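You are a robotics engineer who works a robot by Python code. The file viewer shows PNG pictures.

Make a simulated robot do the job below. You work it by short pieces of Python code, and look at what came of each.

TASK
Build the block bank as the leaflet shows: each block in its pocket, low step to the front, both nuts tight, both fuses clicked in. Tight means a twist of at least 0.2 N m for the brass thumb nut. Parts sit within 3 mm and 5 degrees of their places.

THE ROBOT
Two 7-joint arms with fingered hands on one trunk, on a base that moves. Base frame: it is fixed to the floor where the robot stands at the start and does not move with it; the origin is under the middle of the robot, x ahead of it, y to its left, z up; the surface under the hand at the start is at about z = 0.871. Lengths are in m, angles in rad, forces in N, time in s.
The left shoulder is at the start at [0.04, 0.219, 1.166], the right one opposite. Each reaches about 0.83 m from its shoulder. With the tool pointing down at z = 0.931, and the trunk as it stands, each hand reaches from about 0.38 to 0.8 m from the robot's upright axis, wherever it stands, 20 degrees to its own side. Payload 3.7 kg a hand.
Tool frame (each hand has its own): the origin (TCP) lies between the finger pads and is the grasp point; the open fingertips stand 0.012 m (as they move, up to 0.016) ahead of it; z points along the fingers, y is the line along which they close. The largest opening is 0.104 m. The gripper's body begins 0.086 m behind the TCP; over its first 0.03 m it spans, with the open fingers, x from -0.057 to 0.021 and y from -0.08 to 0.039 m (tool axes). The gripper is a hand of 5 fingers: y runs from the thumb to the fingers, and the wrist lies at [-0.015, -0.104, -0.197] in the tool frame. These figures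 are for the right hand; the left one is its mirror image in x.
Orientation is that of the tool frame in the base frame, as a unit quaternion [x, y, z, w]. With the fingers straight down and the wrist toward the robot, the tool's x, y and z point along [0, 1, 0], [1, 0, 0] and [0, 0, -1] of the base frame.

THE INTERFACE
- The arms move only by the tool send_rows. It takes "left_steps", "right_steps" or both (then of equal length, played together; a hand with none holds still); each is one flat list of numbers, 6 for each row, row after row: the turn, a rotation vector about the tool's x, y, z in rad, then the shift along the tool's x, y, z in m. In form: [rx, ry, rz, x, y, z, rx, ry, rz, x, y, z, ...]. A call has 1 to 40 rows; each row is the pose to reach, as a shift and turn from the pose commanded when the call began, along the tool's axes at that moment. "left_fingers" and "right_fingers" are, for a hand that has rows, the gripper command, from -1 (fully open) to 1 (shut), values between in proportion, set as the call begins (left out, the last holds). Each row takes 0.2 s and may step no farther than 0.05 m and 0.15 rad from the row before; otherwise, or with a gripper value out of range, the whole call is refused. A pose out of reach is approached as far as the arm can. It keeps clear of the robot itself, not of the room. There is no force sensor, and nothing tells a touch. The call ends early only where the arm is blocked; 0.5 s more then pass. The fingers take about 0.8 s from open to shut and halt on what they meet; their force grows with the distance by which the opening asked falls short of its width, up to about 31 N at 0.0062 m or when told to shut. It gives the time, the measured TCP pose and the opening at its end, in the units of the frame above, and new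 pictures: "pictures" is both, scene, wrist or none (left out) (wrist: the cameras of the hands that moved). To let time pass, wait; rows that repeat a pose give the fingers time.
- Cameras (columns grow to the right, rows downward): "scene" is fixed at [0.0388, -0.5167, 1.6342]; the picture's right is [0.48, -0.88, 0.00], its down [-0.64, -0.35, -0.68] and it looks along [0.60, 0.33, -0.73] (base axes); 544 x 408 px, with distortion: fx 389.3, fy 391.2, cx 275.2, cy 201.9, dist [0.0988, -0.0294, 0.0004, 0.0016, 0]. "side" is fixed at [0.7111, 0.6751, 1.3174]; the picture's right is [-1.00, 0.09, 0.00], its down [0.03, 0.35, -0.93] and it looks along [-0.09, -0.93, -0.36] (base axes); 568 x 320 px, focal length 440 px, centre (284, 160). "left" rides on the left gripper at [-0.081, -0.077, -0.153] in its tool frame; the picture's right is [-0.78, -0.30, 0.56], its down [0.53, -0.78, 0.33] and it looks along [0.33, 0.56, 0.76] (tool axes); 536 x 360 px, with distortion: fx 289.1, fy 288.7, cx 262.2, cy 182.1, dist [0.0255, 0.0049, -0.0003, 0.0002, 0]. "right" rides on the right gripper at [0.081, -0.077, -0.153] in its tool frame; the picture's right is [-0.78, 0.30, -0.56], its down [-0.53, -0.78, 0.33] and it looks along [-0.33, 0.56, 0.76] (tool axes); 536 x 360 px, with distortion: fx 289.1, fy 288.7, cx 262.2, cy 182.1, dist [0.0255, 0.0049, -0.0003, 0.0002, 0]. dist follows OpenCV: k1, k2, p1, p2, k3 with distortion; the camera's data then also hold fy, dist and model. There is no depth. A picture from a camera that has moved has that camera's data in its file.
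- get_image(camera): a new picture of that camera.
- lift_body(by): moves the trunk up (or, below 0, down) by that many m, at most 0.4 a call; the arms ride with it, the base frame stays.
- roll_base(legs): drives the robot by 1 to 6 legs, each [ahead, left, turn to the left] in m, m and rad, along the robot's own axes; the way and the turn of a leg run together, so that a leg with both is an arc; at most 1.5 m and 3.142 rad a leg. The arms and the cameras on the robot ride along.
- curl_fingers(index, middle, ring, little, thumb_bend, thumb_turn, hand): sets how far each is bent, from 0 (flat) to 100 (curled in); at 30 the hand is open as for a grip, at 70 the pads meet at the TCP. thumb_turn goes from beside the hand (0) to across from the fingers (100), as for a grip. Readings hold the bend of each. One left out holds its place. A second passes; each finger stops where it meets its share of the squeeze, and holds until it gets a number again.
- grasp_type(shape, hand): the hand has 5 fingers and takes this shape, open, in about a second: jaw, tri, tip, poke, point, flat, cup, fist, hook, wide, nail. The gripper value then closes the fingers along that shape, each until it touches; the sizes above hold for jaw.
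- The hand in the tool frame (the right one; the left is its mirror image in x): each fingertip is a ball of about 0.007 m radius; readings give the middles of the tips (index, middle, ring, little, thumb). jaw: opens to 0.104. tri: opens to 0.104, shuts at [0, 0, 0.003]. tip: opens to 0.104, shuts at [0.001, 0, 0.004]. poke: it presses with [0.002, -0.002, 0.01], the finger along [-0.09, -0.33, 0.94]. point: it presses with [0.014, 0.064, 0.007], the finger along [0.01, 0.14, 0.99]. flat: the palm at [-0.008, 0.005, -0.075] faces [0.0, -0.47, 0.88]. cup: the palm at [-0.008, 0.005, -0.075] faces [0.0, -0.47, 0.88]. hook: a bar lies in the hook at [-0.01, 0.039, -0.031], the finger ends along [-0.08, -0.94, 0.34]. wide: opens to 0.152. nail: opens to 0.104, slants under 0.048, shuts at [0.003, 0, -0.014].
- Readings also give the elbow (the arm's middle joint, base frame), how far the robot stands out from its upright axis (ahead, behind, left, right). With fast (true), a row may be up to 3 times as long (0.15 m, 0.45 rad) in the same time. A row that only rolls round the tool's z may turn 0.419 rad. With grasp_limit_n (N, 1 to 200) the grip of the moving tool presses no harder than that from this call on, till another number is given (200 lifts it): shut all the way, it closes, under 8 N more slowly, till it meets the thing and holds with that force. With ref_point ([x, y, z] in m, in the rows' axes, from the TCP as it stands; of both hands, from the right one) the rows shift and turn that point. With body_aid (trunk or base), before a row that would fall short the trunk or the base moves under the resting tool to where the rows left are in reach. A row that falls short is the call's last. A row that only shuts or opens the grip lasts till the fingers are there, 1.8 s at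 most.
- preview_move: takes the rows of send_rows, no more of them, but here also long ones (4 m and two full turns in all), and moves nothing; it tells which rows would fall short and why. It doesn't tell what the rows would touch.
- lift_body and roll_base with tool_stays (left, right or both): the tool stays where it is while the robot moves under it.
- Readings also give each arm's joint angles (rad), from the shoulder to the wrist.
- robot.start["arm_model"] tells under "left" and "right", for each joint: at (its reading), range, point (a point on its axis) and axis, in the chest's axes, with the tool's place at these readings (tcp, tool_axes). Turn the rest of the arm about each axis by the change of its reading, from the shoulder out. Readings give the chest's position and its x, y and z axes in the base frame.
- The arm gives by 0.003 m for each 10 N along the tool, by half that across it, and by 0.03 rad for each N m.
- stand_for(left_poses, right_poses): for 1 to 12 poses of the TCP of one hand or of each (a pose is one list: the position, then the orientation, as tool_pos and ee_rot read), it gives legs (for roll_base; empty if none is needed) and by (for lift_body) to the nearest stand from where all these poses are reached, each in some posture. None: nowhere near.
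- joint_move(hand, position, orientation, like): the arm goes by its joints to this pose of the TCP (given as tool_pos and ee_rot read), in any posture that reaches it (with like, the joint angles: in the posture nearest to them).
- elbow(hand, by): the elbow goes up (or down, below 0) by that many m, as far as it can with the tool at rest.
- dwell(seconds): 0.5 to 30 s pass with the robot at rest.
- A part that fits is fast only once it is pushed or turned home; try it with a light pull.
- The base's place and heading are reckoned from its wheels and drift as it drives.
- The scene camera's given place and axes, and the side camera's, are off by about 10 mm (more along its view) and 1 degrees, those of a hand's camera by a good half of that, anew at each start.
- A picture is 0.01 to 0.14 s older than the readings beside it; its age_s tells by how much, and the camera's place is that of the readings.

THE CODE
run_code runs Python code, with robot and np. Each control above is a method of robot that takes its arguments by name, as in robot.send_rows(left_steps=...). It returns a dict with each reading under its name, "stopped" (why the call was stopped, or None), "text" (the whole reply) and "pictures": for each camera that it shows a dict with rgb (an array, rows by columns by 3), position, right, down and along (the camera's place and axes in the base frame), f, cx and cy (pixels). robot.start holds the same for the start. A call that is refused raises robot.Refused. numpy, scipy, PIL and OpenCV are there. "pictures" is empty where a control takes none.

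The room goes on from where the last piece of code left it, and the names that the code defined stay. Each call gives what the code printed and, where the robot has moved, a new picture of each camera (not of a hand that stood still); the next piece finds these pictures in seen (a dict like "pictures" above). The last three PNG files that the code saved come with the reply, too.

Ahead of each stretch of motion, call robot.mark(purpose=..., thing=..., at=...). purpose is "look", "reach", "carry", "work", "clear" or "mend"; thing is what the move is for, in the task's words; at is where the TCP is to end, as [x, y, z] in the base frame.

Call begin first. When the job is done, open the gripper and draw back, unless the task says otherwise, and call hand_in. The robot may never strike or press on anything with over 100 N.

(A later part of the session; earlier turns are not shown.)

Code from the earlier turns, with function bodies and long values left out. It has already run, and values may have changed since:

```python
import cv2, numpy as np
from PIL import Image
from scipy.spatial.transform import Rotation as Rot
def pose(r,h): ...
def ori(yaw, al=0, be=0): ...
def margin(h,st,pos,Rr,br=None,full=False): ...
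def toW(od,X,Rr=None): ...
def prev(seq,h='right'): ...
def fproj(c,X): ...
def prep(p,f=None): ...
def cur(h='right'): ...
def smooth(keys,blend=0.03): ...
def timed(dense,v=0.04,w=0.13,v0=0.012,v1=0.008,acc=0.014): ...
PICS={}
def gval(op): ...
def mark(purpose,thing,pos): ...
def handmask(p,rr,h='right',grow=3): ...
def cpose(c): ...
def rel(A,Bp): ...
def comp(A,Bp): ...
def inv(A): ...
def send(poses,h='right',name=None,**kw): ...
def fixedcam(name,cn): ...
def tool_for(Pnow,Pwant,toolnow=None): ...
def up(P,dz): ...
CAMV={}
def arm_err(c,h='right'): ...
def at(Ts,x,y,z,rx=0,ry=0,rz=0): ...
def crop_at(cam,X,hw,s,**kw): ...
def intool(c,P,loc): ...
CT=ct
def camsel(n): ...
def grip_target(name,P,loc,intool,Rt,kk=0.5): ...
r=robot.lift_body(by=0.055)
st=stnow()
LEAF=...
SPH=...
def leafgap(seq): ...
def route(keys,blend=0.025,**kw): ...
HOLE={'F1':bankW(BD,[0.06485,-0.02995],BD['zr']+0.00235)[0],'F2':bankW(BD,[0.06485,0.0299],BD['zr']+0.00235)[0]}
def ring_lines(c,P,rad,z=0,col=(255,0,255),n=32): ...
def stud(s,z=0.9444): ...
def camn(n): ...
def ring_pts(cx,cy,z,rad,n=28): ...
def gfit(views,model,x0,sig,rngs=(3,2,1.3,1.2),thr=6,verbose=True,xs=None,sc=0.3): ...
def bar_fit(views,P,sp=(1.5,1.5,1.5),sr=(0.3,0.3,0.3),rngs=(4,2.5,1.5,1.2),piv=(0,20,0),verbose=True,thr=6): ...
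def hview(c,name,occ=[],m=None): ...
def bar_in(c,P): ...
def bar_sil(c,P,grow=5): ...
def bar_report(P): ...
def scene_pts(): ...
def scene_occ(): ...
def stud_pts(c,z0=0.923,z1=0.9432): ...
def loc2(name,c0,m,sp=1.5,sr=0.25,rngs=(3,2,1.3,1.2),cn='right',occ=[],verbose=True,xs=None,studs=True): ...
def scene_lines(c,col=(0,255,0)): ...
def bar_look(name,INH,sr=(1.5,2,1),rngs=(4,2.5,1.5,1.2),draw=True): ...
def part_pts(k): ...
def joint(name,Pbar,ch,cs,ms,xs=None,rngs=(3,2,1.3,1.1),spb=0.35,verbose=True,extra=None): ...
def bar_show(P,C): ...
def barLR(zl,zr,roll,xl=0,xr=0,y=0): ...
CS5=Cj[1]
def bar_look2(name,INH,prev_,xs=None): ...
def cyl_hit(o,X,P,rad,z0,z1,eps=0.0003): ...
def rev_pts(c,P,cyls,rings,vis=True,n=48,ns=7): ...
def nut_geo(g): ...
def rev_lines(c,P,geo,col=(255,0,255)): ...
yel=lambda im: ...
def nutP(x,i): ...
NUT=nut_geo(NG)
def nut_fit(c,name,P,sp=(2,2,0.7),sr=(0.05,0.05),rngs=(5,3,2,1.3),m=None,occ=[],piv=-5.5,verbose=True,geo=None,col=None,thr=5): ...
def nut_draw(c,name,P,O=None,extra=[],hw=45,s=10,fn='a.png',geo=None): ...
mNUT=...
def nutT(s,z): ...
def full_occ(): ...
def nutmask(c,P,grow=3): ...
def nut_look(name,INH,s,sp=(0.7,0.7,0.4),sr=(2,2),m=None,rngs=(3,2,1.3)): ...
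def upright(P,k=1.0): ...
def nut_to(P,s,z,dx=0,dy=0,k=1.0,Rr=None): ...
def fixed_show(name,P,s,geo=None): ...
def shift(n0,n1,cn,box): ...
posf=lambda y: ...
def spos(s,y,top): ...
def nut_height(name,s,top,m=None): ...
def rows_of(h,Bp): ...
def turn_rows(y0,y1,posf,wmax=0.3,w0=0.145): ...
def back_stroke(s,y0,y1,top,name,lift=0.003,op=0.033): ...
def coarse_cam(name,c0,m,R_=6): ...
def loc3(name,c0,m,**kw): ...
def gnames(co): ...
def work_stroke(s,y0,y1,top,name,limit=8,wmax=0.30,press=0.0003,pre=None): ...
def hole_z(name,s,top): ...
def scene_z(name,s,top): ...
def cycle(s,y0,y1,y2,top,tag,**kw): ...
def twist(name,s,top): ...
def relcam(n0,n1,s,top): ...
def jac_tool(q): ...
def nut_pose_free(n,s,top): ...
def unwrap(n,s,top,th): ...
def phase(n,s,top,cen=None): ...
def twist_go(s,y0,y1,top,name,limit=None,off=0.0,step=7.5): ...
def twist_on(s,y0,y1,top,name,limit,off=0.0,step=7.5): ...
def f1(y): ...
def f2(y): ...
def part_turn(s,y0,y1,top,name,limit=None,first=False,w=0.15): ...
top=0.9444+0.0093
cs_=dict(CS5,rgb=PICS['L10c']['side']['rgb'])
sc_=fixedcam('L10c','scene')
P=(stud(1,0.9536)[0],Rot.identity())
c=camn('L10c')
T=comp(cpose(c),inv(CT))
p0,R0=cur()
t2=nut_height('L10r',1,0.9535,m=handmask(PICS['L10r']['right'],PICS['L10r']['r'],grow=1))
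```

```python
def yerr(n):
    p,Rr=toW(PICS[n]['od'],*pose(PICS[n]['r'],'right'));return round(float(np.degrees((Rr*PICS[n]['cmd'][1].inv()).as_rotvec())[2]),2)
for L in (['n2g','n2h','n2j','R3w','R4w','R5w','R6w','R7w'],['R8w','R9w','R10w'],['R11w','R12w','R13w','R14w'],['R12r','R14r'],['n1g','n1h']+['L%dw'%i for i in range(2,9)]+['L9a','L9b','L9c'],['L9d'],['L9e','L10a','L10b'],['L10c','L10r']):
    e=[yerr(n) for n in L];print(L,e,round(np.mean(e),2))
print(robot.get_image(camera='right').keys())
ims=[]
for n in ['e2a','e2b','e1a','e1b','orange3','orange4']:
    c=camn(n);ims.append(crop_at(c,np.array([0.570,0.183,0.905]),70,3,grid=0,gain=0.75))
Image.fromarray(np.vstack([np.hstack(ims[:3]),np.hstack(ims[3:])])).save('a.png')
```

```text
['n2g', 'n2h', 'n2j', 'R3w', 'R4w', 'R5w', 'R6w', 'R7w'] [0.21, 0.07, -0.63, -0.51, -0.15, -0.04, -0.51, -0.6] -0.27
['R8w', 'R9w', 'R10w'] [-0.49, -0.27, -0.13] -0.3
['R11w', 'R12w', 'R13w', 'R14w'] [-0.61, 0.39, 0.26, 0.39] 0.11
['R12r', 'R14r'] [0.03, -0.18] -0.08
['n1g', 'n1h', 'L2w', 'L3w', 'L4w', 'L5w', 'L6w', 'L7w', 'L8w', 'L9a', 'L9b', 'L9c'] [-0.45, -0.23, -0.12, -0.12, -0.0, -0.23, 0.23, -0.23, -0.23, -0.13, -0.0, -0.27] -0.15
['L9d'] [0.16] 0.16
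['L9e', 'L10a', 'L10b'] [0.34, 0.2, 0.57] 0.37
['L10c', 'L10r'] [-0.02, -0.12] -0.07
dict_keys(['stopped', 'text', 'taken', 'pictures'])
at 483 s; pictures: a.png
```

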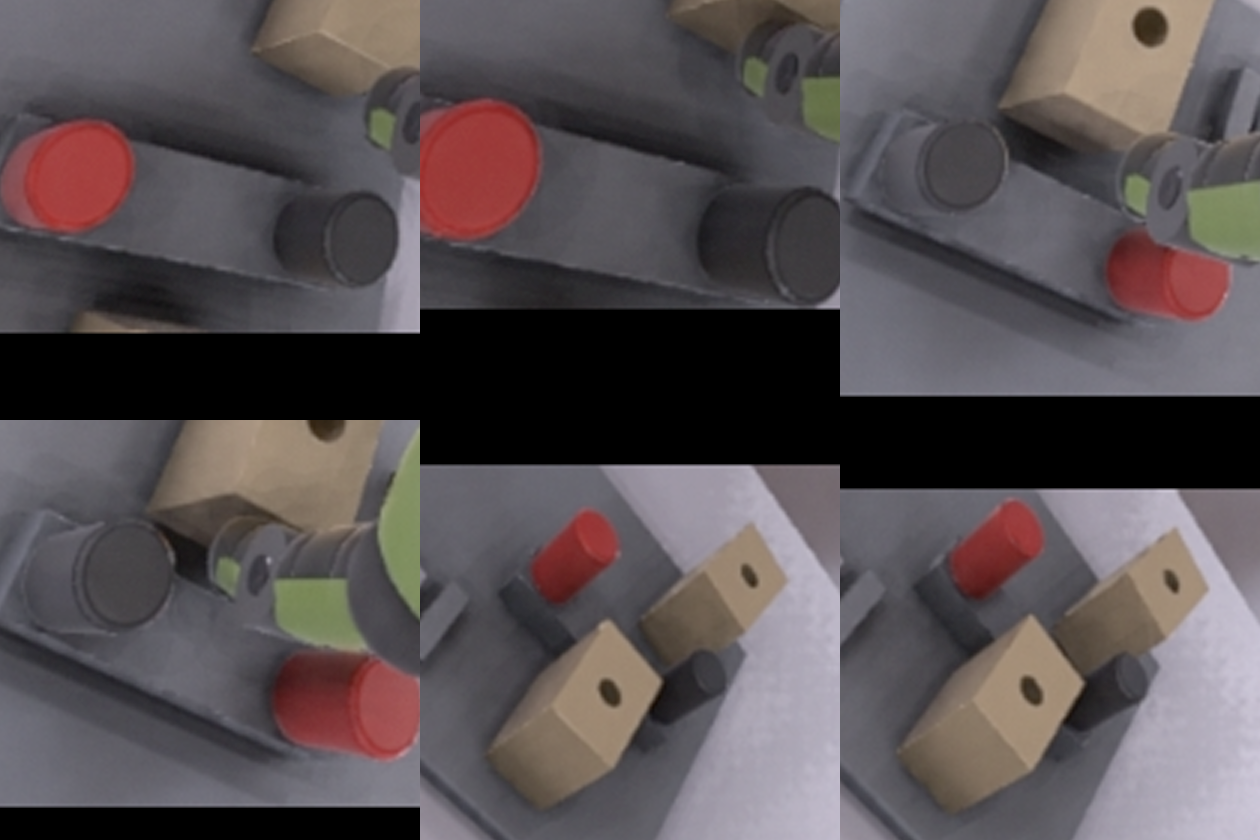

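```python
def fgeo(rad,h,ch=0.0007): return ([(rad,-h,-ch)],[(rad-ch*0.4,-0.0002),(rad,-h)])
def fuse_multi(X0,views,col=None):
    V=[]
    for n in views:
        if isinstance(n,tuple):
            c=dict(CS5,rgb=PICS[n[0]]['side']['rgb']) if n[1]=='side' else fixedcam(*n);V.append((c,prep(c,col),np.zeros(c['rgb'].shape[:2],np.uint8),[]))
        else:
            c=camn(n);V.append((c,prep(c,col),handmask(PICS[n]['right'],PICS[n]['r'],grow=2),[]))
    x,sd,O=gfit(V,lambda x,i,c,v:rev_pts(c,(X0+x[:3]/1000,Rot.identity()),*fgeo(x[3]/1000,x[4]/1000),vis=v),[0,0,0,8,28],[3,3,3,1,3],rngs=(6,4,2.5,1.5),thr=4)
    print(np.round(X0+x[:3]/1000,4),np.round(x[3:],2),np.round(sd,2));P=(X0+x[:3]/1000,Rot.identity());g=fgeo(x[3]/1000,x[4]/1000)
    ims=[cv2.resize(crop_at(v[0],P[0]-[0,0,0.014],int(0.028*v[0]['f']/np.linalg.norm(v[0]['position']-P[0])),8,grid=0,gain=0.7,lines=rev_lines(v[0],P,g)),(360,360)) for v in V]
    return P,g,ims
redc=lambda im:im[...,0]-0.5*(im[...,1]+im[...,2])
PR,gR,i1=fuse_multi(np.array([0.570,0.154,0.920]),['e2a','e2b','e1a','e1b','orange3','orange4',('L10r','side'),('L10r','scene')],redc)
PK,gK,i2=fuse_multi(np.array([0.570,0.212,0.920]),['e2a','e2b','e1a','e1b','orange3','orange4',('L10r','side'),('L10r','scene')])
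Image.fromarray(np.vstack([np.hstack(i1[:4]),np.hstack(i1[4:])])).save('a.png');Image.fromarray(np.vstack([np.hstack(i2[:4]),np.hstack(i2[4:])])).save('b.png')
```

```text
gfit n [87, 85, 47, 71, 86, 76, 89, 77] mad [0.37, 0.23, 0.5, 0.82, 0.71, 0.63, 0.42, 0.34]
[0.569  0.1522 0.92  ] [ 9.04 25.27] [0.03 0.04 0.1  0.02 0.2 ]
gfit n [89, 75, 76, 82, 76, 74, 90, 90] mad [0.32, 0.21, 0.62, 0.43, 0.69, 0.34, 0.48, 0.22]
[0.5694 0.2103 0.9196] [ 8.9  25.46] [0.03 0.04 0.08 0.03 0.17]
at 483 s; pictures: a.png, b.png
```

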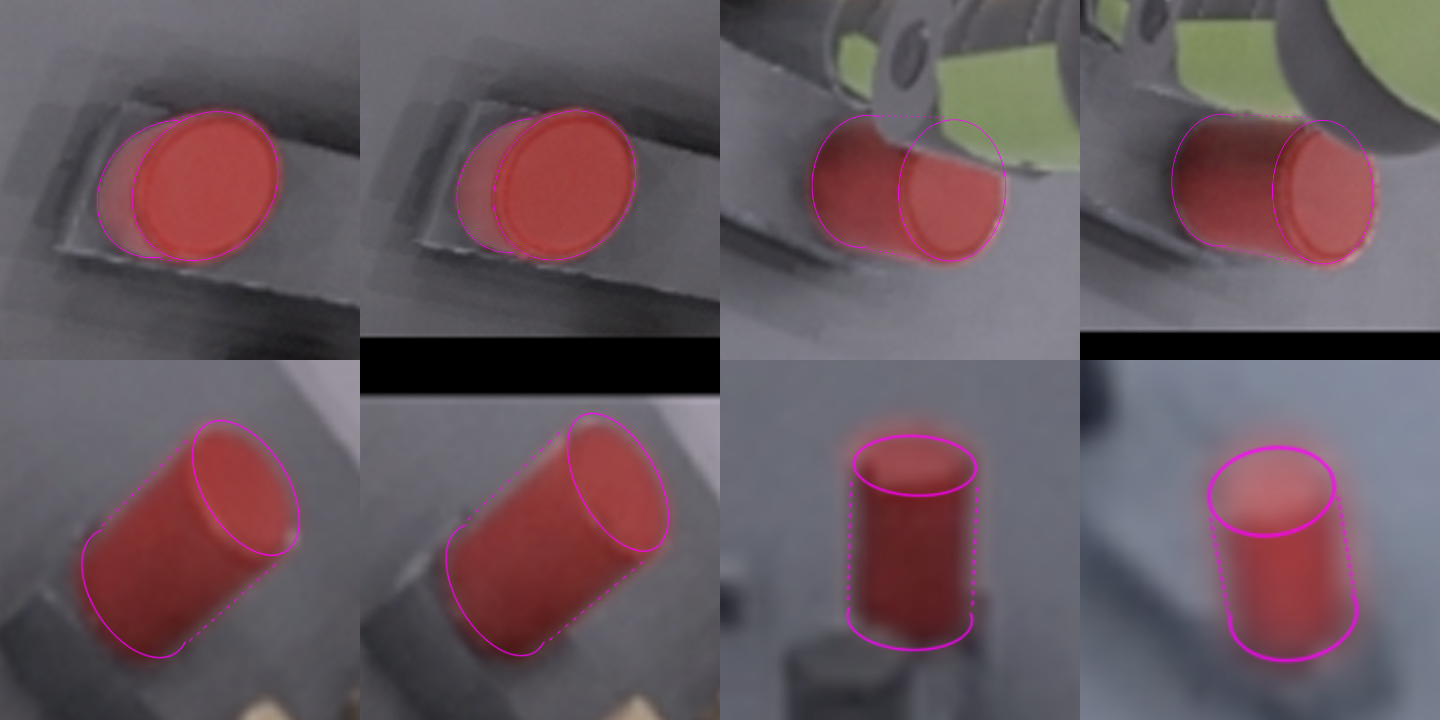

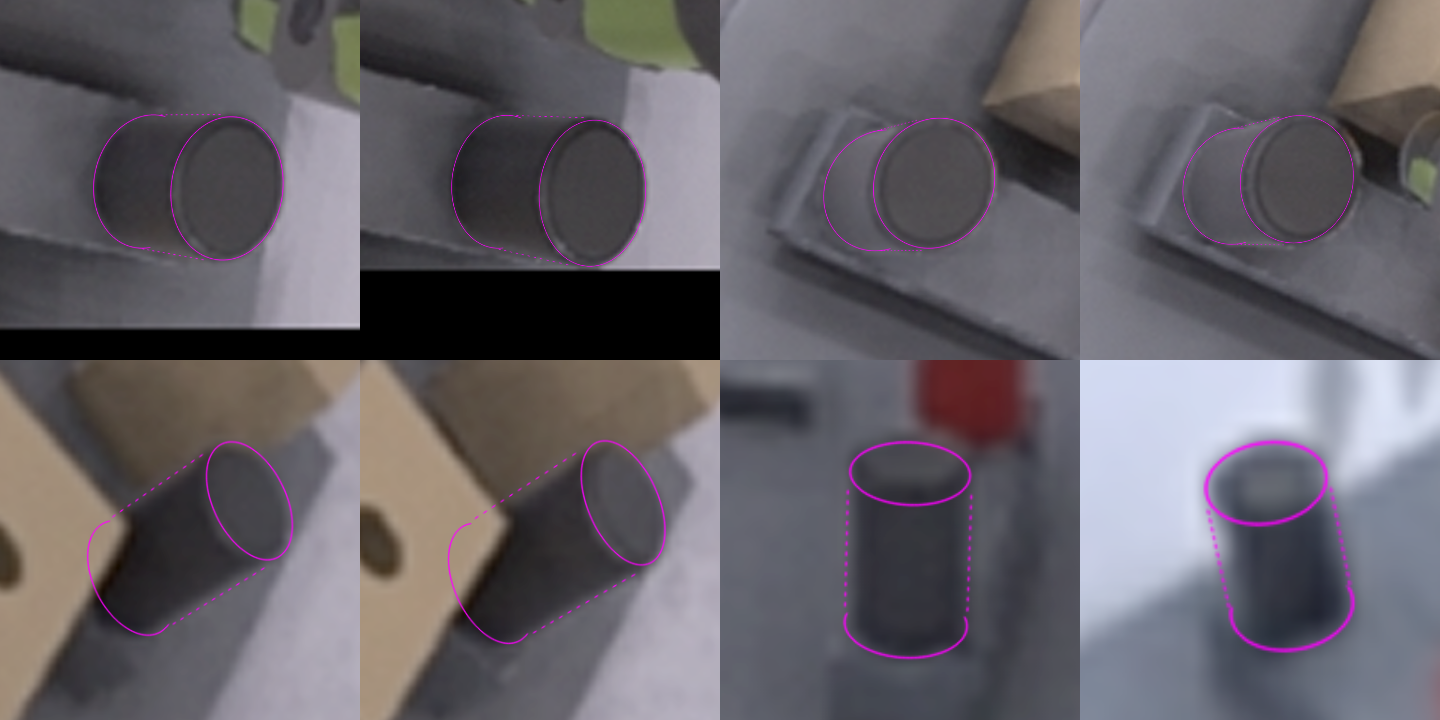

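```python
FIN=np.array([0.0003,0.0,0.0037]);FD=0.009
def fuse_grip(P,y): Rt=ori(y);return (P[0]+[0,0,-FD]-Rt.apply(FIN),Rt)
for y in (15,30,45,60,75):
    out=[]
    for P_,h in ((PR,'F1'),(PK,'F2')):
        G=fuse_grip(P_,y);S=fuse_grip((HOLE[h]+[0,0,0.026],None),y)
        seq=timed(smooth([cur(),up(G,0.08),G,up(G,0.09),up(S,0.08),S]),v=0.1,w=0.3,v0=0.1,v1=0.1)
        out.append((prev(seq).split('\n')[0][:120],float(leafgap([S,up(S,0.03),up(S,0.08)])),round(margin('right',st,G[0],G[1],1),2),round(margin('right',st,S[0],S[1],1),2)))
    print(y,out)
print(SPH,LEAF)
```

```text
15 [('right hand would fall short: row 3, 4, 5 (row 3: joint 4 at its end (1 is at the shoulder); short by 0.017 m and 0.052 r', 0.053, np.float64(-0.0), np.float64(0.69)), ('every row is in reach', 0.053, np.float64(0.06), np.float64(0.81))]
30 [('right hand would fall short: row 3, 4 (row 3: joint 4 at its end (1 is at the shoulder); short by 0.006 m and 0.017 rad;', 0.05, np.float64(0.03), np.float64(0.65)), ('every row is in reach', 0.05, np.float64(0.07), np.float64(0.65))]
45 [('every row is in reach', 0.048, np.float64(0.09), np.float64(0.76)), ('every row is in reach', 0.047, np.float64(0.12), np.float64(0.72))]
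60 [('every row is in reach', 0.045, np.float64(0.18), np.float64(0.7)), ('every row is in reach', 0.045, np.float64(0.19), np.float64(0.75))]
75 [('every row is in reach', 0.044, np.float64(0.27), np.float64(0.45)), ('every row is in reach', 0.044, np.float64(0.28), np.float64(0.52))]
[(array([-0.015, -0.104, -0.197]), 0.048), (array([ 0.0859, -0.0931, -0.1646]), 0.028), (array([ 0.0957, -0.1099, -0.1874]), 0.015), (array([-0.015, -0.06 , -0.13 ]), 0.045), (array([-0.015,  0.   , -0.09 ]), 0.045)] [([0.941, -0.048, 1.137], [0.941, 0.38, 1.137]), ([0.941, -0.048, 1.137], [1.05, -0.048, 0.871]), ([0.941, 0.38, 1.137], [1.05, 0.38, 0.871]), ([0.92, 0.04, 0.875], [0.975, 0.04, 1.08]), ([0.92, 0.295, 0.875], [0.975, 0.295, 1.08])]
at 483 s; pictures: scene, side
```

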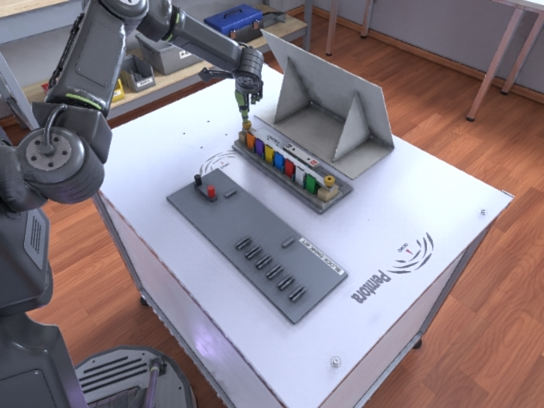

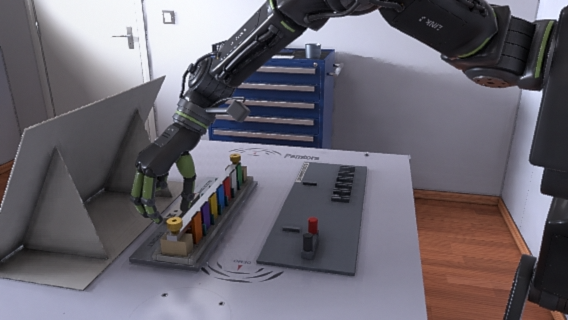

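```python
yp=55;G=fuse_grip(PR,yp);Rt=G[1]
k1=(cur()[0]+[-0.03,-0.016,0.018],cur()[1]);k2=(np.r_[0.35*cur()[0][:2]+0.65*G[0][:2],0.995],Rt)
seq=route([k1,k2,up(G,0.055),up(G,0.026)])
for s_ in seq:print(np.round(s_[0],3),end=' ')
mark('reach','red fuse',G[0]);send(seq,fing=gval(0.030),name='f1a')
FG=fgeo(0.009,0.0258)
def fuse_fit(c,name,P,col,sp=(2,2,0.7),sr=(0.05,0.05),m=None,geo=None,**kw): return nut_fit(c,name,P,sp=sp,sr=sr,m=m,geo=FG if geo is None else geo,col=col,piv=-9,**kw)
c0=camsel('f1a');CAMV['f1a']=c0;P,O=fuse_fit(c0,'f1a',PR,redc,sp=(3,3,0.7));print(P[0],intool(c0,P,[0,0,-FD]));nut_draw(c0,'f1a',P,O,geo=FG);PF=P
```

```text
rows 10 leaflet gap 0.12 every row is in reach
[0.777 0.267 0.984] [0.754 0.254 0.993] [0.721 0.236 0.995] [0.687 0.217 0.995] [0.653 0.198 0.994] [0.62  0.18  0.986] [0.592 0.164 0.977] [0.572 0.154 0.967] [0.569 0.152 0.95 ] [0.569 0.152 0.941] t 485.1 rows 10 W [0.572  0.1541 0.9426] err mm [2.8 2.1 1.9] deg [ 0.02  0.11 -0.06] gap 0.031 q [2.182, 0.396, 2.096, 2.414, 2.101, 1.229, 0.37] chest 1.2208
gfit n [64] mad [0.25]
d [-1.1  -0.73 -0.64 -0.   -0.  ] sd [0.35 0.12 0.59 0.05 0.05]
[0.5679 0.1514 0.9194] [ 1.29 -2.89 31.28]
at 485 s; pictures: scene, right, side, a.png
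```

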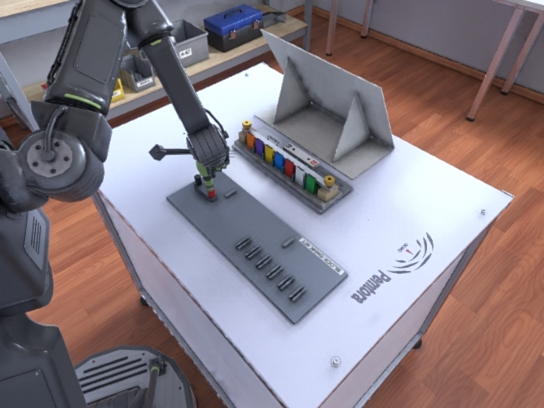

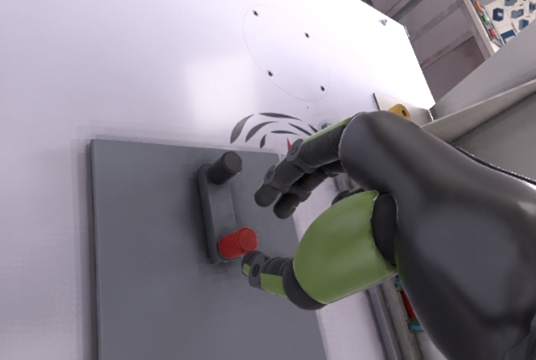

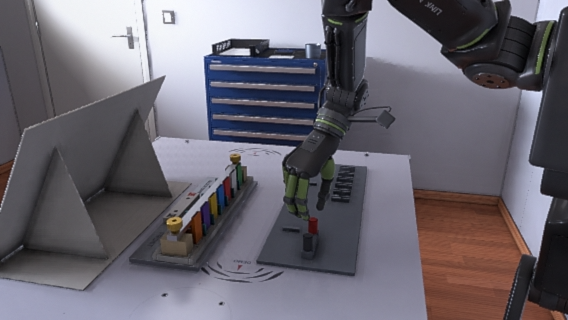

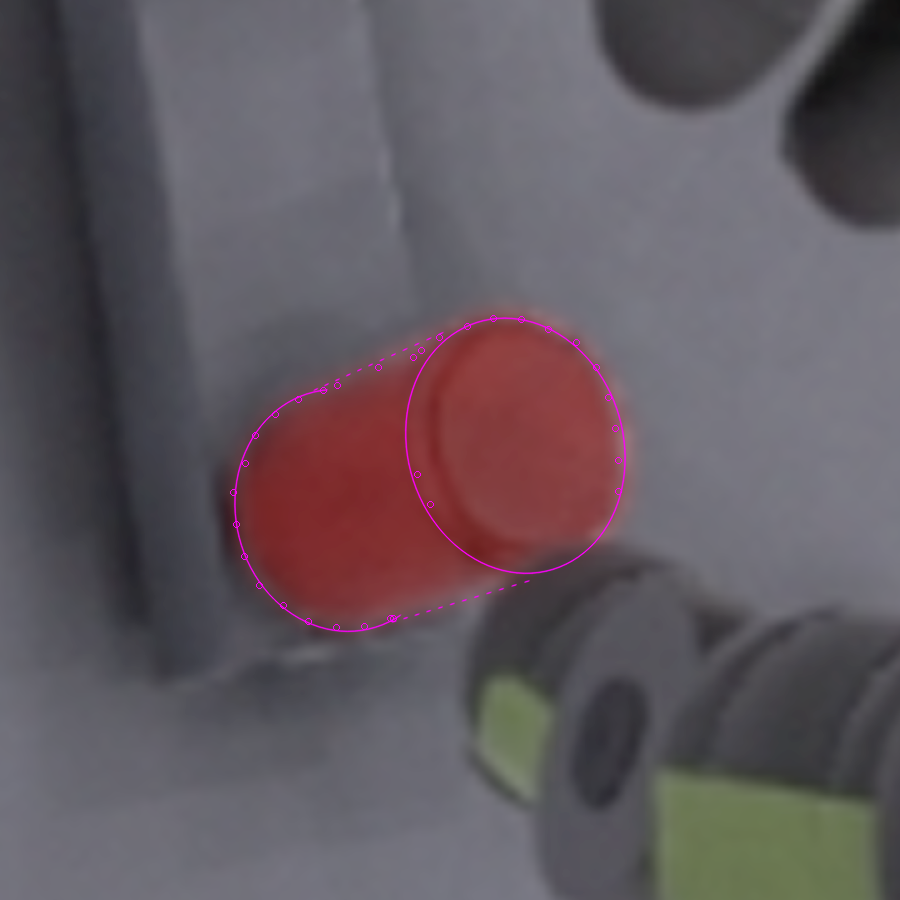

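```python
G=grip_target('f1a',PF,[0,0,-FD],FIN,Rt,kk=0.25);print(G[0])
seq=timed(smooth([cur(),(np.r_[G[0][:2],G[0][2]+0.014],Rt),G]),v=0.012,v0=0.008,v1=0.004)
mark('reach','red fuse',G[0]);send(seq,name='f1b')
c0=camsel('f1b');CAMV['f1b']=c0;P,O=fuse_fit(c0,'f1b',PF,redc,sp=(3,3,0.7));print(P[0],intool(c0,P,[0,0,-FD]),r['right_fingertips']);nut_draw(c0,'f1b',P,O,geo=FG);PF=P
```

```text
[0.5671 0.1505 0.9134]
t 486.0 rows 3 W [0.567  0.152  0.9137] err mm [-0.1  1.5  0.3] deg [-0.09  0.13 -0.16] gap 0.031 q [2.1, 0.468, 2.19, 2.388, 2.187, 1.25, 0.293] chest 1.2208
gfit n [57] mad [0.25]
d [ 0.23  0.43  0.21 -0.    0.01] sd [0.4  0.14 0.55 0.05 0.05]
[0.5681 0.1519 0.9196] [-0.5   1.13  2.95] [[0.0085, 0.0226, 0.0039], [-0.0071, 0.0223, 0.0042], [-0.0254, -0.0073, -0.0546], [-0.0362, -0.0077, -0.0627], [-0.0002, -0.0222, 0.003]]
at 486 s; pictures: scene, right, side, a.png
```

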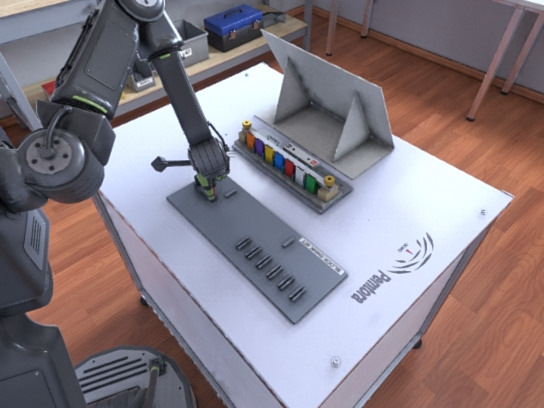

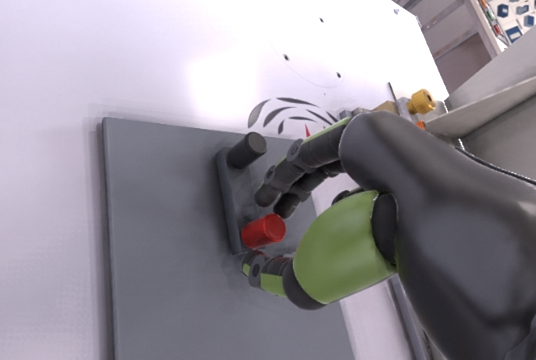

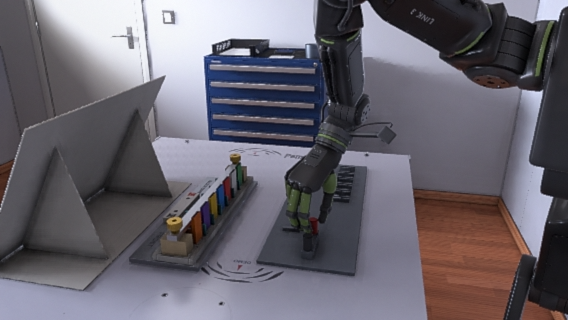

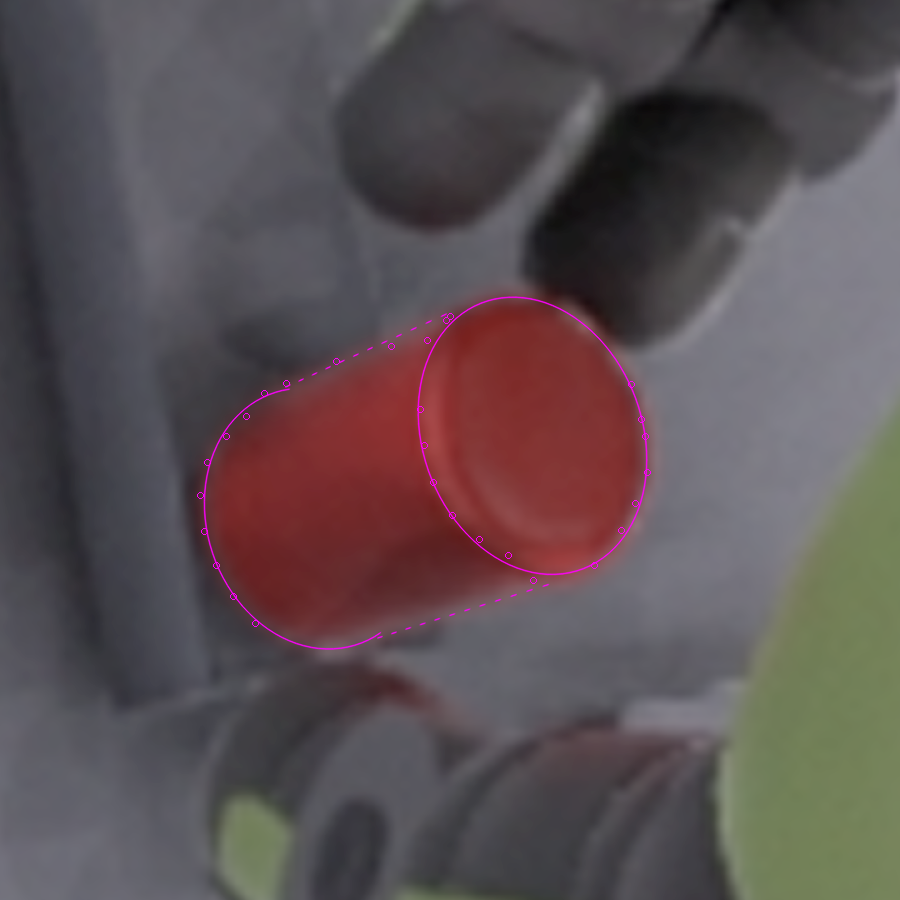

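```python
G=(cur()[0]+Rt.apply([-0.0007,0.0006,-0.0004]),Rt)
send([G],fing=1,limit=10,name='f1c')
c0=camsel('f1c');P,O=fuse_fit(c0,'f1c',PF,redc,sp=(1.5,1.5,0.7),sr=(1.5,1.5),m=mNUT);print(P[0],np.degrees(P[1].as_rotvec()),intool(c0,P,[0,0,-FD]),r['right_fingertips']);nut_draw(c0,'f1c',P,O,geo=FG,fn='b.png');INH=rel(cpose(c0),P)
mark('carry','red fuse',HOLE['F1']+[0,0,0.021])
send([up(G,0.004),up(G,0.011),up(G,0.019),up(G,0.026)],name='f1d')
c0=camsel('f1d');P,O=fuse_fit(c0,'f1d',comp(cpose(c0),INH),redc,sp=(1,1,0.7),sr=(2,2),m=mNUT);print(P[0],np.degrees(P[1].as_rotvec()),intool(c0,P,[0,0,-FD]),r['right_fingertips']);nut_draw(c0,'f1d',P,O,geo=FG)
```

```text
t 486.7 rows 1 W [0.5688 0.1502 0.9135] err mm [ 0.8 -0.3 -0.3] deg [-0.09  0.13 -0.06] gap 0.0197 q [2.1, 0.468, 2.189, 2.384, 2.185, 1.25, 0.295] chest 1.2208
gfit n [73] mad [0.22]
d [ 2.02 -0.72  0.34 -0.1   0.4 ] sd [0.39 0.11 0.52 0.45 0.5 ]
[0.5702 0.1512 0.9199] [-0.1003  0.4043 -0.    ] [-0.98  1.62  2.71] [[0.009, 0.0138, 0.0033], [-0.0082, 0.0149, 0.0047], [-0.0254, -0.0073, -0.0546], [-0.0362, -0.0077, -0.0627], [0.0016, -0.018, 0.0029]]
t 488.4 rows 4 W [0.5685 0.1513 0.9421] err mm [0.5 0.7 2.3] deg [ 0.02  0.11 -0.06] gap 0.0118 q [2.173, 0.403, 2.094, 2.417, 2.103, 1.243, 0.361] chest 1.2208
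gfit n [68] mad [0.22]
d [-0.25 -1.25  0.04 -1.77 -0.92] sd [0.4  0.12 0.52 0.49 0.57]
[0.5696 0.1507 0.9473] [-1.8171 -0.5216  0.0066] [-1.5   0.45  2.66] [[0.0075, 0.0096, 0.0045], [-0.0091, 0.011, 0.0037], [-0.0248, -0.0062, -0.064], [-0.0372, -0.0058, -0.0696], [0.0005, -0.0151, 0.0019]]
at 488 s; pictures: scene, right, side, b.png, a.png
```

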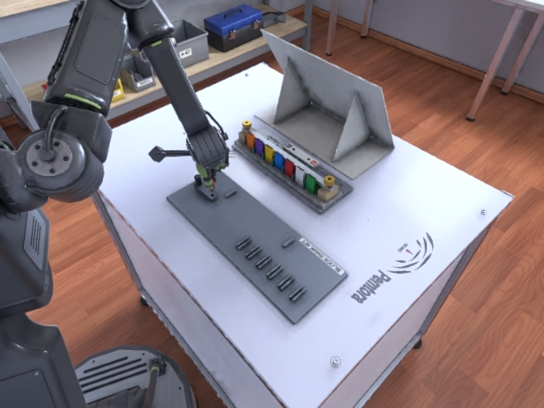

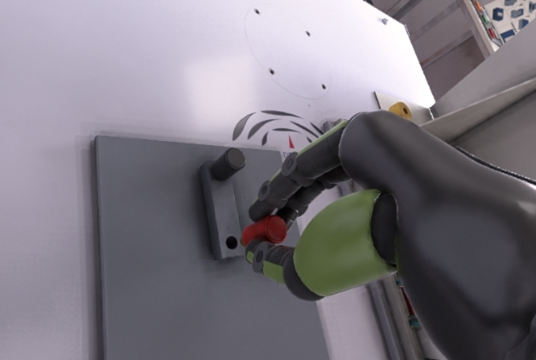

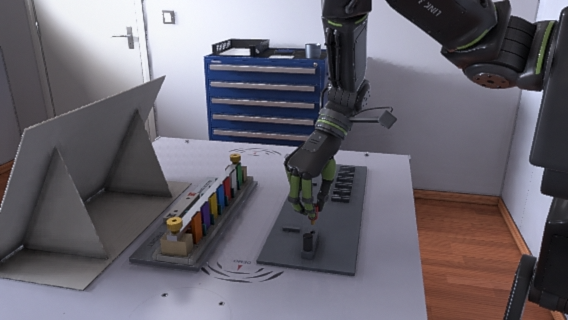

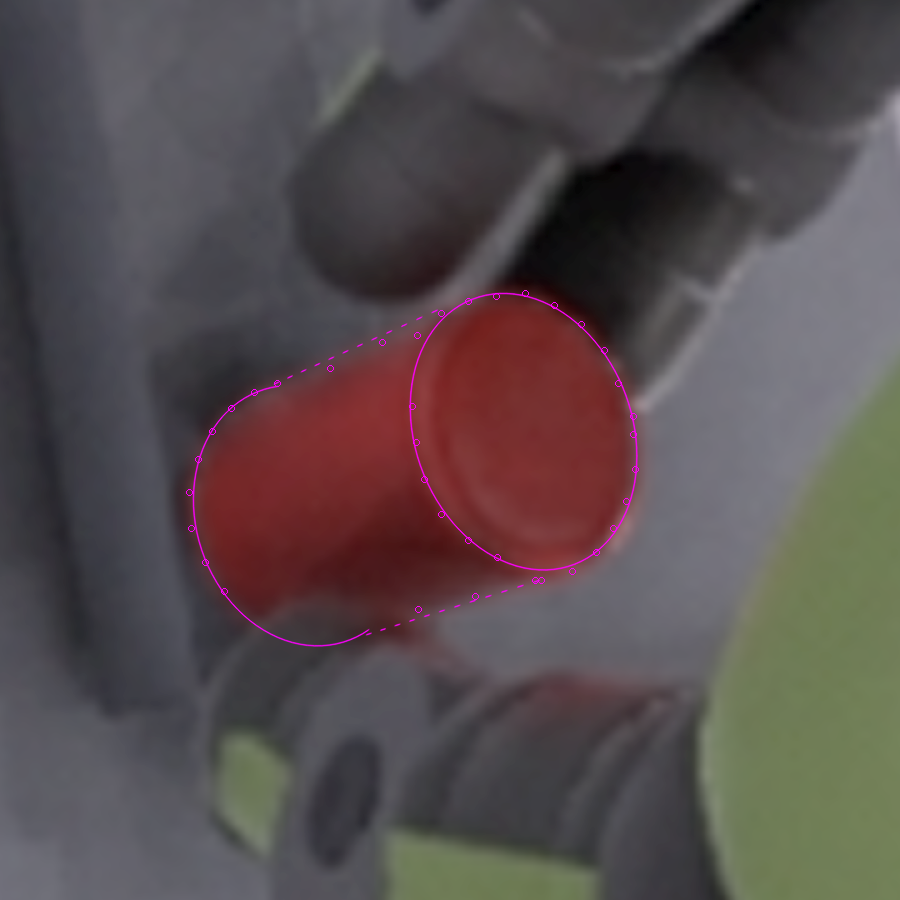

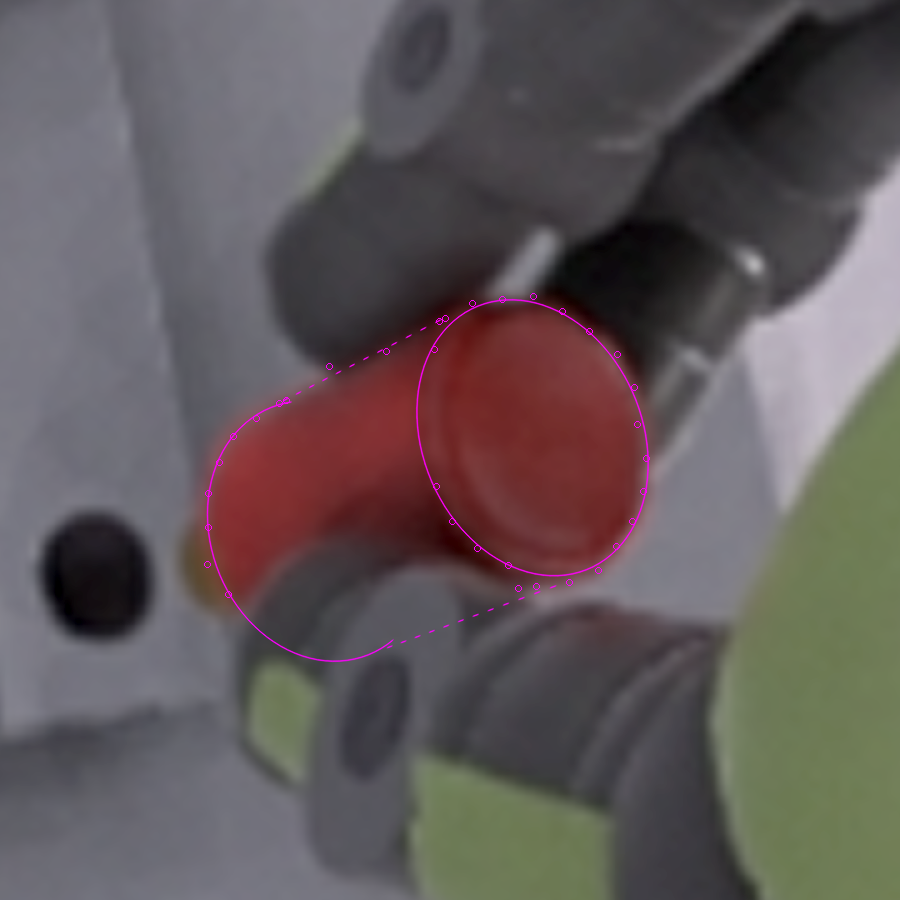

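```python
def fgeo2(Lp,rp=0.004): return ([(0.009,-0.0258,-0.0007),(rp,-0.0258-Lp,-0.0258)],[(0.0087,-0.0002),(0.009,-0.0258),(rp,-0.0258-Lp)])
cs_=dict(CS5,rgb=PICS['f1d']['side']['rgb']);sc_=fixedcam('f1d','scene');cc=dict(c0,rgb=PICS['f1d']['right']['rgb'])
row=lambda L:np.hstack([cv2.resize(crop_at(q,P[0]-[0,0,0.028],hw,14,grid=0,gain=0.6,lines=[] if L is None else rev_lines(q,P,fgeo2(L))),(440,440)) for q,hw in((cs_,18),(sc_,14),(cc,26))])
Image.fromarray(np.vstack([row(None),row(0.012)])).save('a.png')
```

```text
at 488 s; pictures: a.png
```

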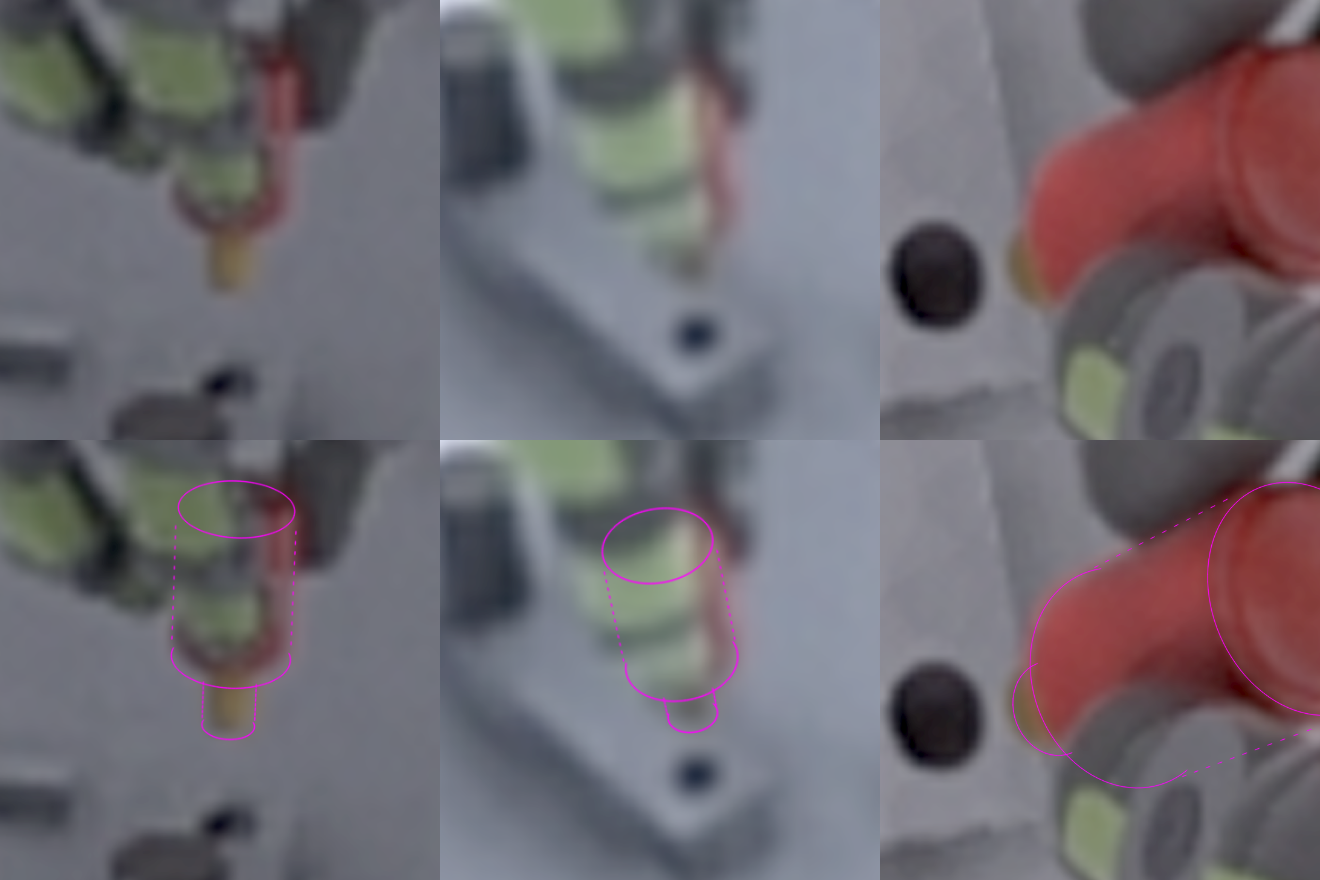

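```python
LP=0.0125;FL=0.0258+LP;FG2=fgeo2(LP)
INH=rel(cpose(c0),P);Tn=comp(cpose(c0),inv(CT))
def fuse_pose(h,ztip,Rr): return (HOLE[h]+[0,0,ztip/1000]+Rr.apply([0,0,FL]),Rr)
Pw=fuse_pose('F1',6,Rot.from_euler('z',25-55,degrees=True)*upright(P));T6=tool_for(P,Pw,Tn);print(T6[0],T6[1].apply([0,0,1]))
k0=up(cur(),0.04);k1=(np.r_[0.6*cur()[0][:2]+0.4*T6[0][:2],1.012],ori(45))
seq=route([k0,k1,(np.r_[T6[0][:2],1.012],T6[1]),T6],blend=0.035,v1=0.005)
for s_ in seq:print(np.round(s_[0],3),end=' ')
mark('carry','red fuse',T6[0]);send(seq,name='f1e')
def fusemask(c,P,grow=3):
    q=fproj(c,P[0]+P[1].apply(np.vstack([ring_pts(0,0,z,rd)[0] for z,rd in[(0,0.009),(-0.0258,0.009),(-FL,0.004)]])));m=np.zeros((360,536),np.uint8);cv2.fillConvexPoly(m,cv2.convexHull(q.astype(np.int32)),1);return cv2.dilate(m,np.ones((2*grow+1,)*2,np.uint8))
def fuse_look(name,INH,h,col,sp=(0.7,0.7,0.4),sr=(2,2),m=None,rngs=(3,2,1.3)):
    c0=camsel(name);P,O=fuse_fit(c0,name,comp(cpose(c0),INH),col,sp=sp,sr=sr,rngs=rngs,m=mNUT if m is None else m);I_=rel(cpose(c0),P)
    c,x=loc3(name,c0,handmask(PICS[name]['right'],PICS[name]['r'],grow=2)|fusemask(c0,P));CAMV[name]=c;P=comp(cpose(c),I_);ax=P[1].apply([0,0,1])
    print('tip vs hole',np.round((at(P,0,0,-FL*1000)[0]-HOLE[h])*1000,2),'top',np.round((P[0]-HOLE[h])*1000,2),'lean deg',np.round(np.degrees(ax[:2]),1),'in tool',intool(c,P,[0,0,-FD]),'arm err',np.round(arm_err(c)*1000,2))
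    fuse_show(name,c,P,h,O);return P,I_
def fuse_show(name,c,P,h,O=None):
    cc=dict(c,rgb=PICS[name]['right']['rgb']);X=0.5*(P[0]+HOLE[h]);Image.fromarray(crop_at(cc,X,50,9,grid=0,gain=0.75,lines=rev_lines(c,P,FG2)+scene_lines(c),pts=None if O is None else O[0]['q'][::2])).save('a.png')
    cs_=dict(CS5,rgb=PICS[name]['side']['rgb']);sc_=fixedcam(name,'scene')
    row=lambda on:np.hstack([cv2.resize(crop_at(q,X,hw,14,grid=0,gain=0.7,lines=rev_lines(q,P,FG2)+ring_lines(q,(HOLE[h],Rot.identity()),0.00425,col=(0,255,0)) if on else []),(480,480)) for q,hw in((cs_,20),(sc_,15))])
    Image.fromarray(np.vstack([row(0),row(1)])).save('b.png')
P,I_=fuse_look('f1e',INH,'F1',redc)
```

```text
[0.8507 0.0762 0.9351] [ 0.0072  0.0326 -0.9994]
rows 13 leaflet gap 0.057 every row is in reach
[0.568 0.151 0.955] [0.577 0.148 0.98 ] [0.612 0.139 0.992] [0.649 0.129 1.003] [0.686 0.12  1.01 ] [0.724 0.11  1.012] [0.762 0.1   1.012] [0.799 0.09  1.012] [0.836 0.08  1.008] [0.851 0.076 0.982] [0.851 0.076 0.958] [0.851 0.076 0.943] [0.851 0.076 0.935] t 492.0 rows 13 W [0.848  0.075  0.9375] err mm [-2.7 -1.2  2.4] deg [-0.21 -0.08 -0.06] gap 0.0116 q [2.035, 0.759, 2.047, 1.421, 1.885, 0.845, 1.375] chest 1.2196
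gfit n [71] mad [0.21]
d [ 0.29 -0.    0.11 -0.22  0.8 ] sd [0.26 0.1  0.34 0.48 0.48]
coarse [ 0.    0.75 -2.  ]
gfit n [690] mad [0.2]
loc3 corr [-0.04  0.5   0.14 -0.28 -0.3  -0.04] sd [0.08 0.09 0.18] bar [ 0.41 -0.    0.58 -0.14]
tip vs hole [-1.35 -0.34  7.45] top [-1.05 -0.23 45.75] lean deg [0.5 0.2] in tool [-1.73  0.62  2.55] arm err [-1.38 -0.09  1.33]
at 492 s; pictures: scene, right, side, a.png, b.png
```

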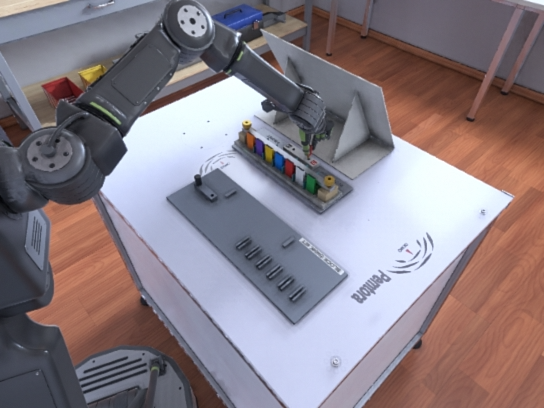

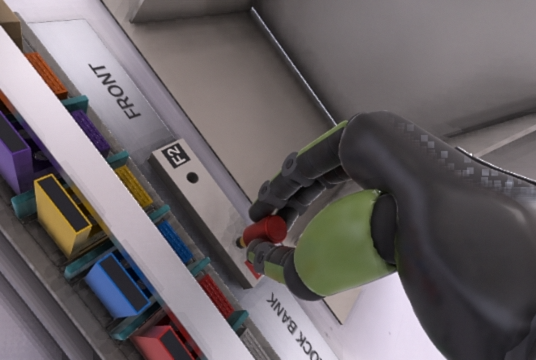

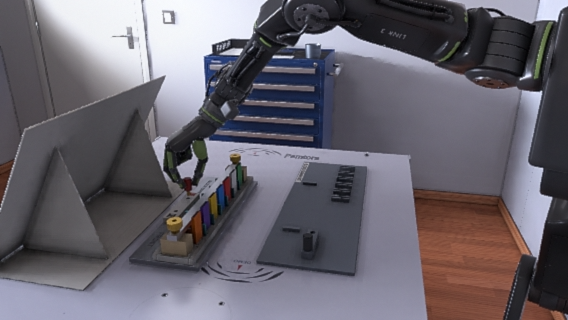

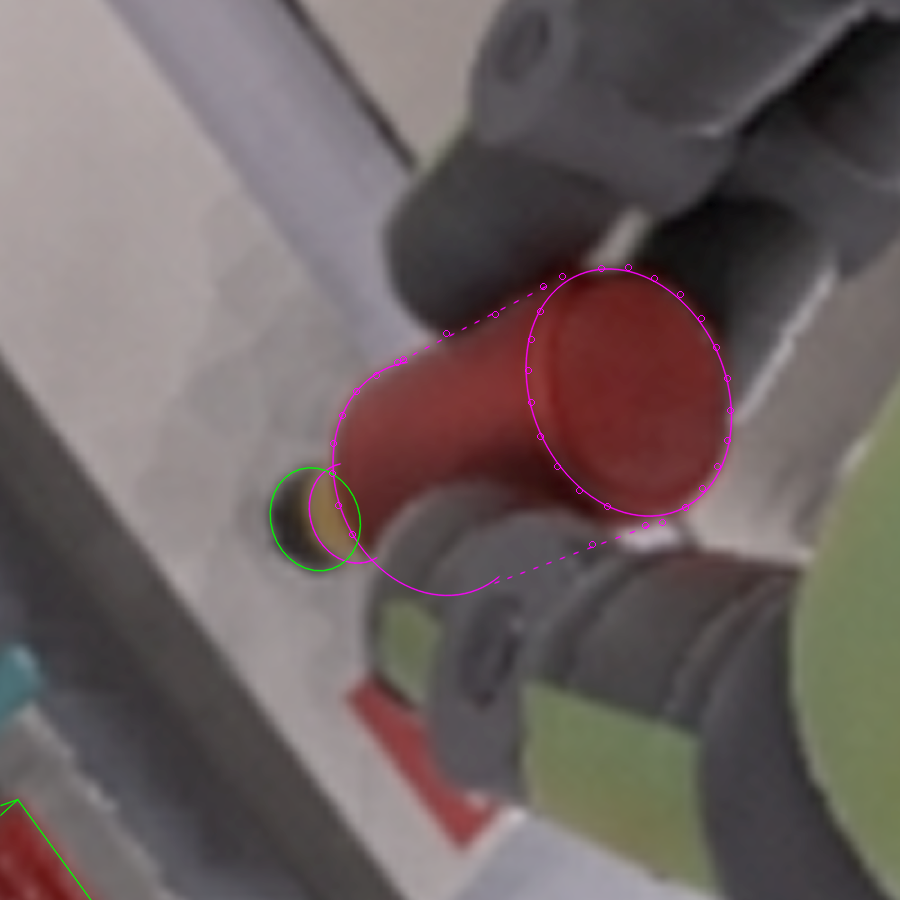

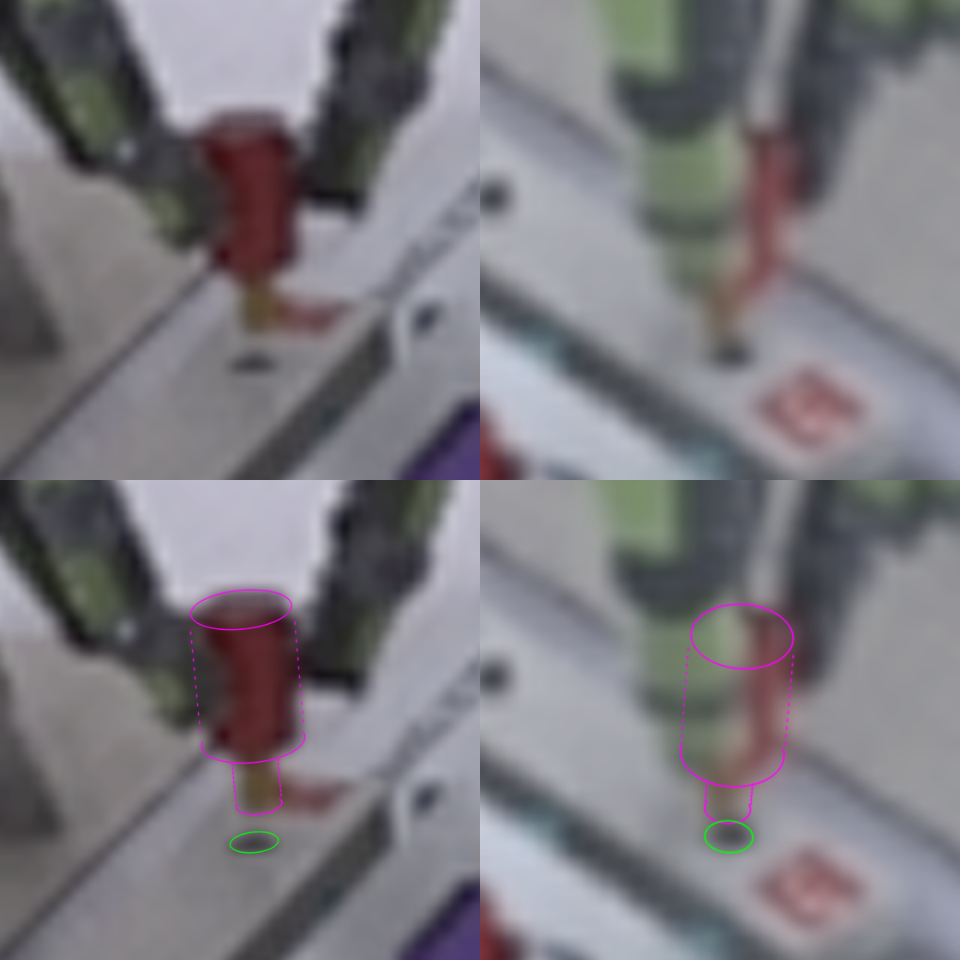

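```python
INH=I_;d=np.array([0.0014,0.0003,-0.0054]);p0,R0=cur()
mark('carry','red fuse',p0+d);send([(p0+d*[0.8,0.8,0.55],R0),(p0+d,R0)],name='f1f')
P,I_=fuse_look('f1f',INH,'F1',redc,sr=(1,1))
```

```text
t 492.9 rows 2 W [0.8519 0.0767 0.9317] err mm [-0.2  0.2  2. ] deg [-0.06 -0.02 -0.06] gap 0.0104 q [2.023, 0.768, 2.063, 1.407, 1.888, 0.838, 1.375] chest 1.2196
gfit n [70] mad [0.24]
d [-0.25 -0.09 -0.15  1.12 -0.08] sd [0.26 0.11 0.34 0.44 0.44]
coarse [-0.75  0.75  0.  ]
gfit n [671] mad [0.21]
loc3 corr [-0.58  0.68  0.65 -0.31 -0.31 -0.06] sd [0.08 0.08 0.18] bar [ 0.56 -0.    0.49 -0.17]
tip vs hole [0.79 1.38 2.2 ] top [ 0.68  0.84 40.5 ] lean deg [-0.2 -0.8] in tool [-1.58  0.4   2.7 ] arm err [-0.69  0.78  1.62]
at 493 s; pictures: scene, right, side, a.png, b.png
```

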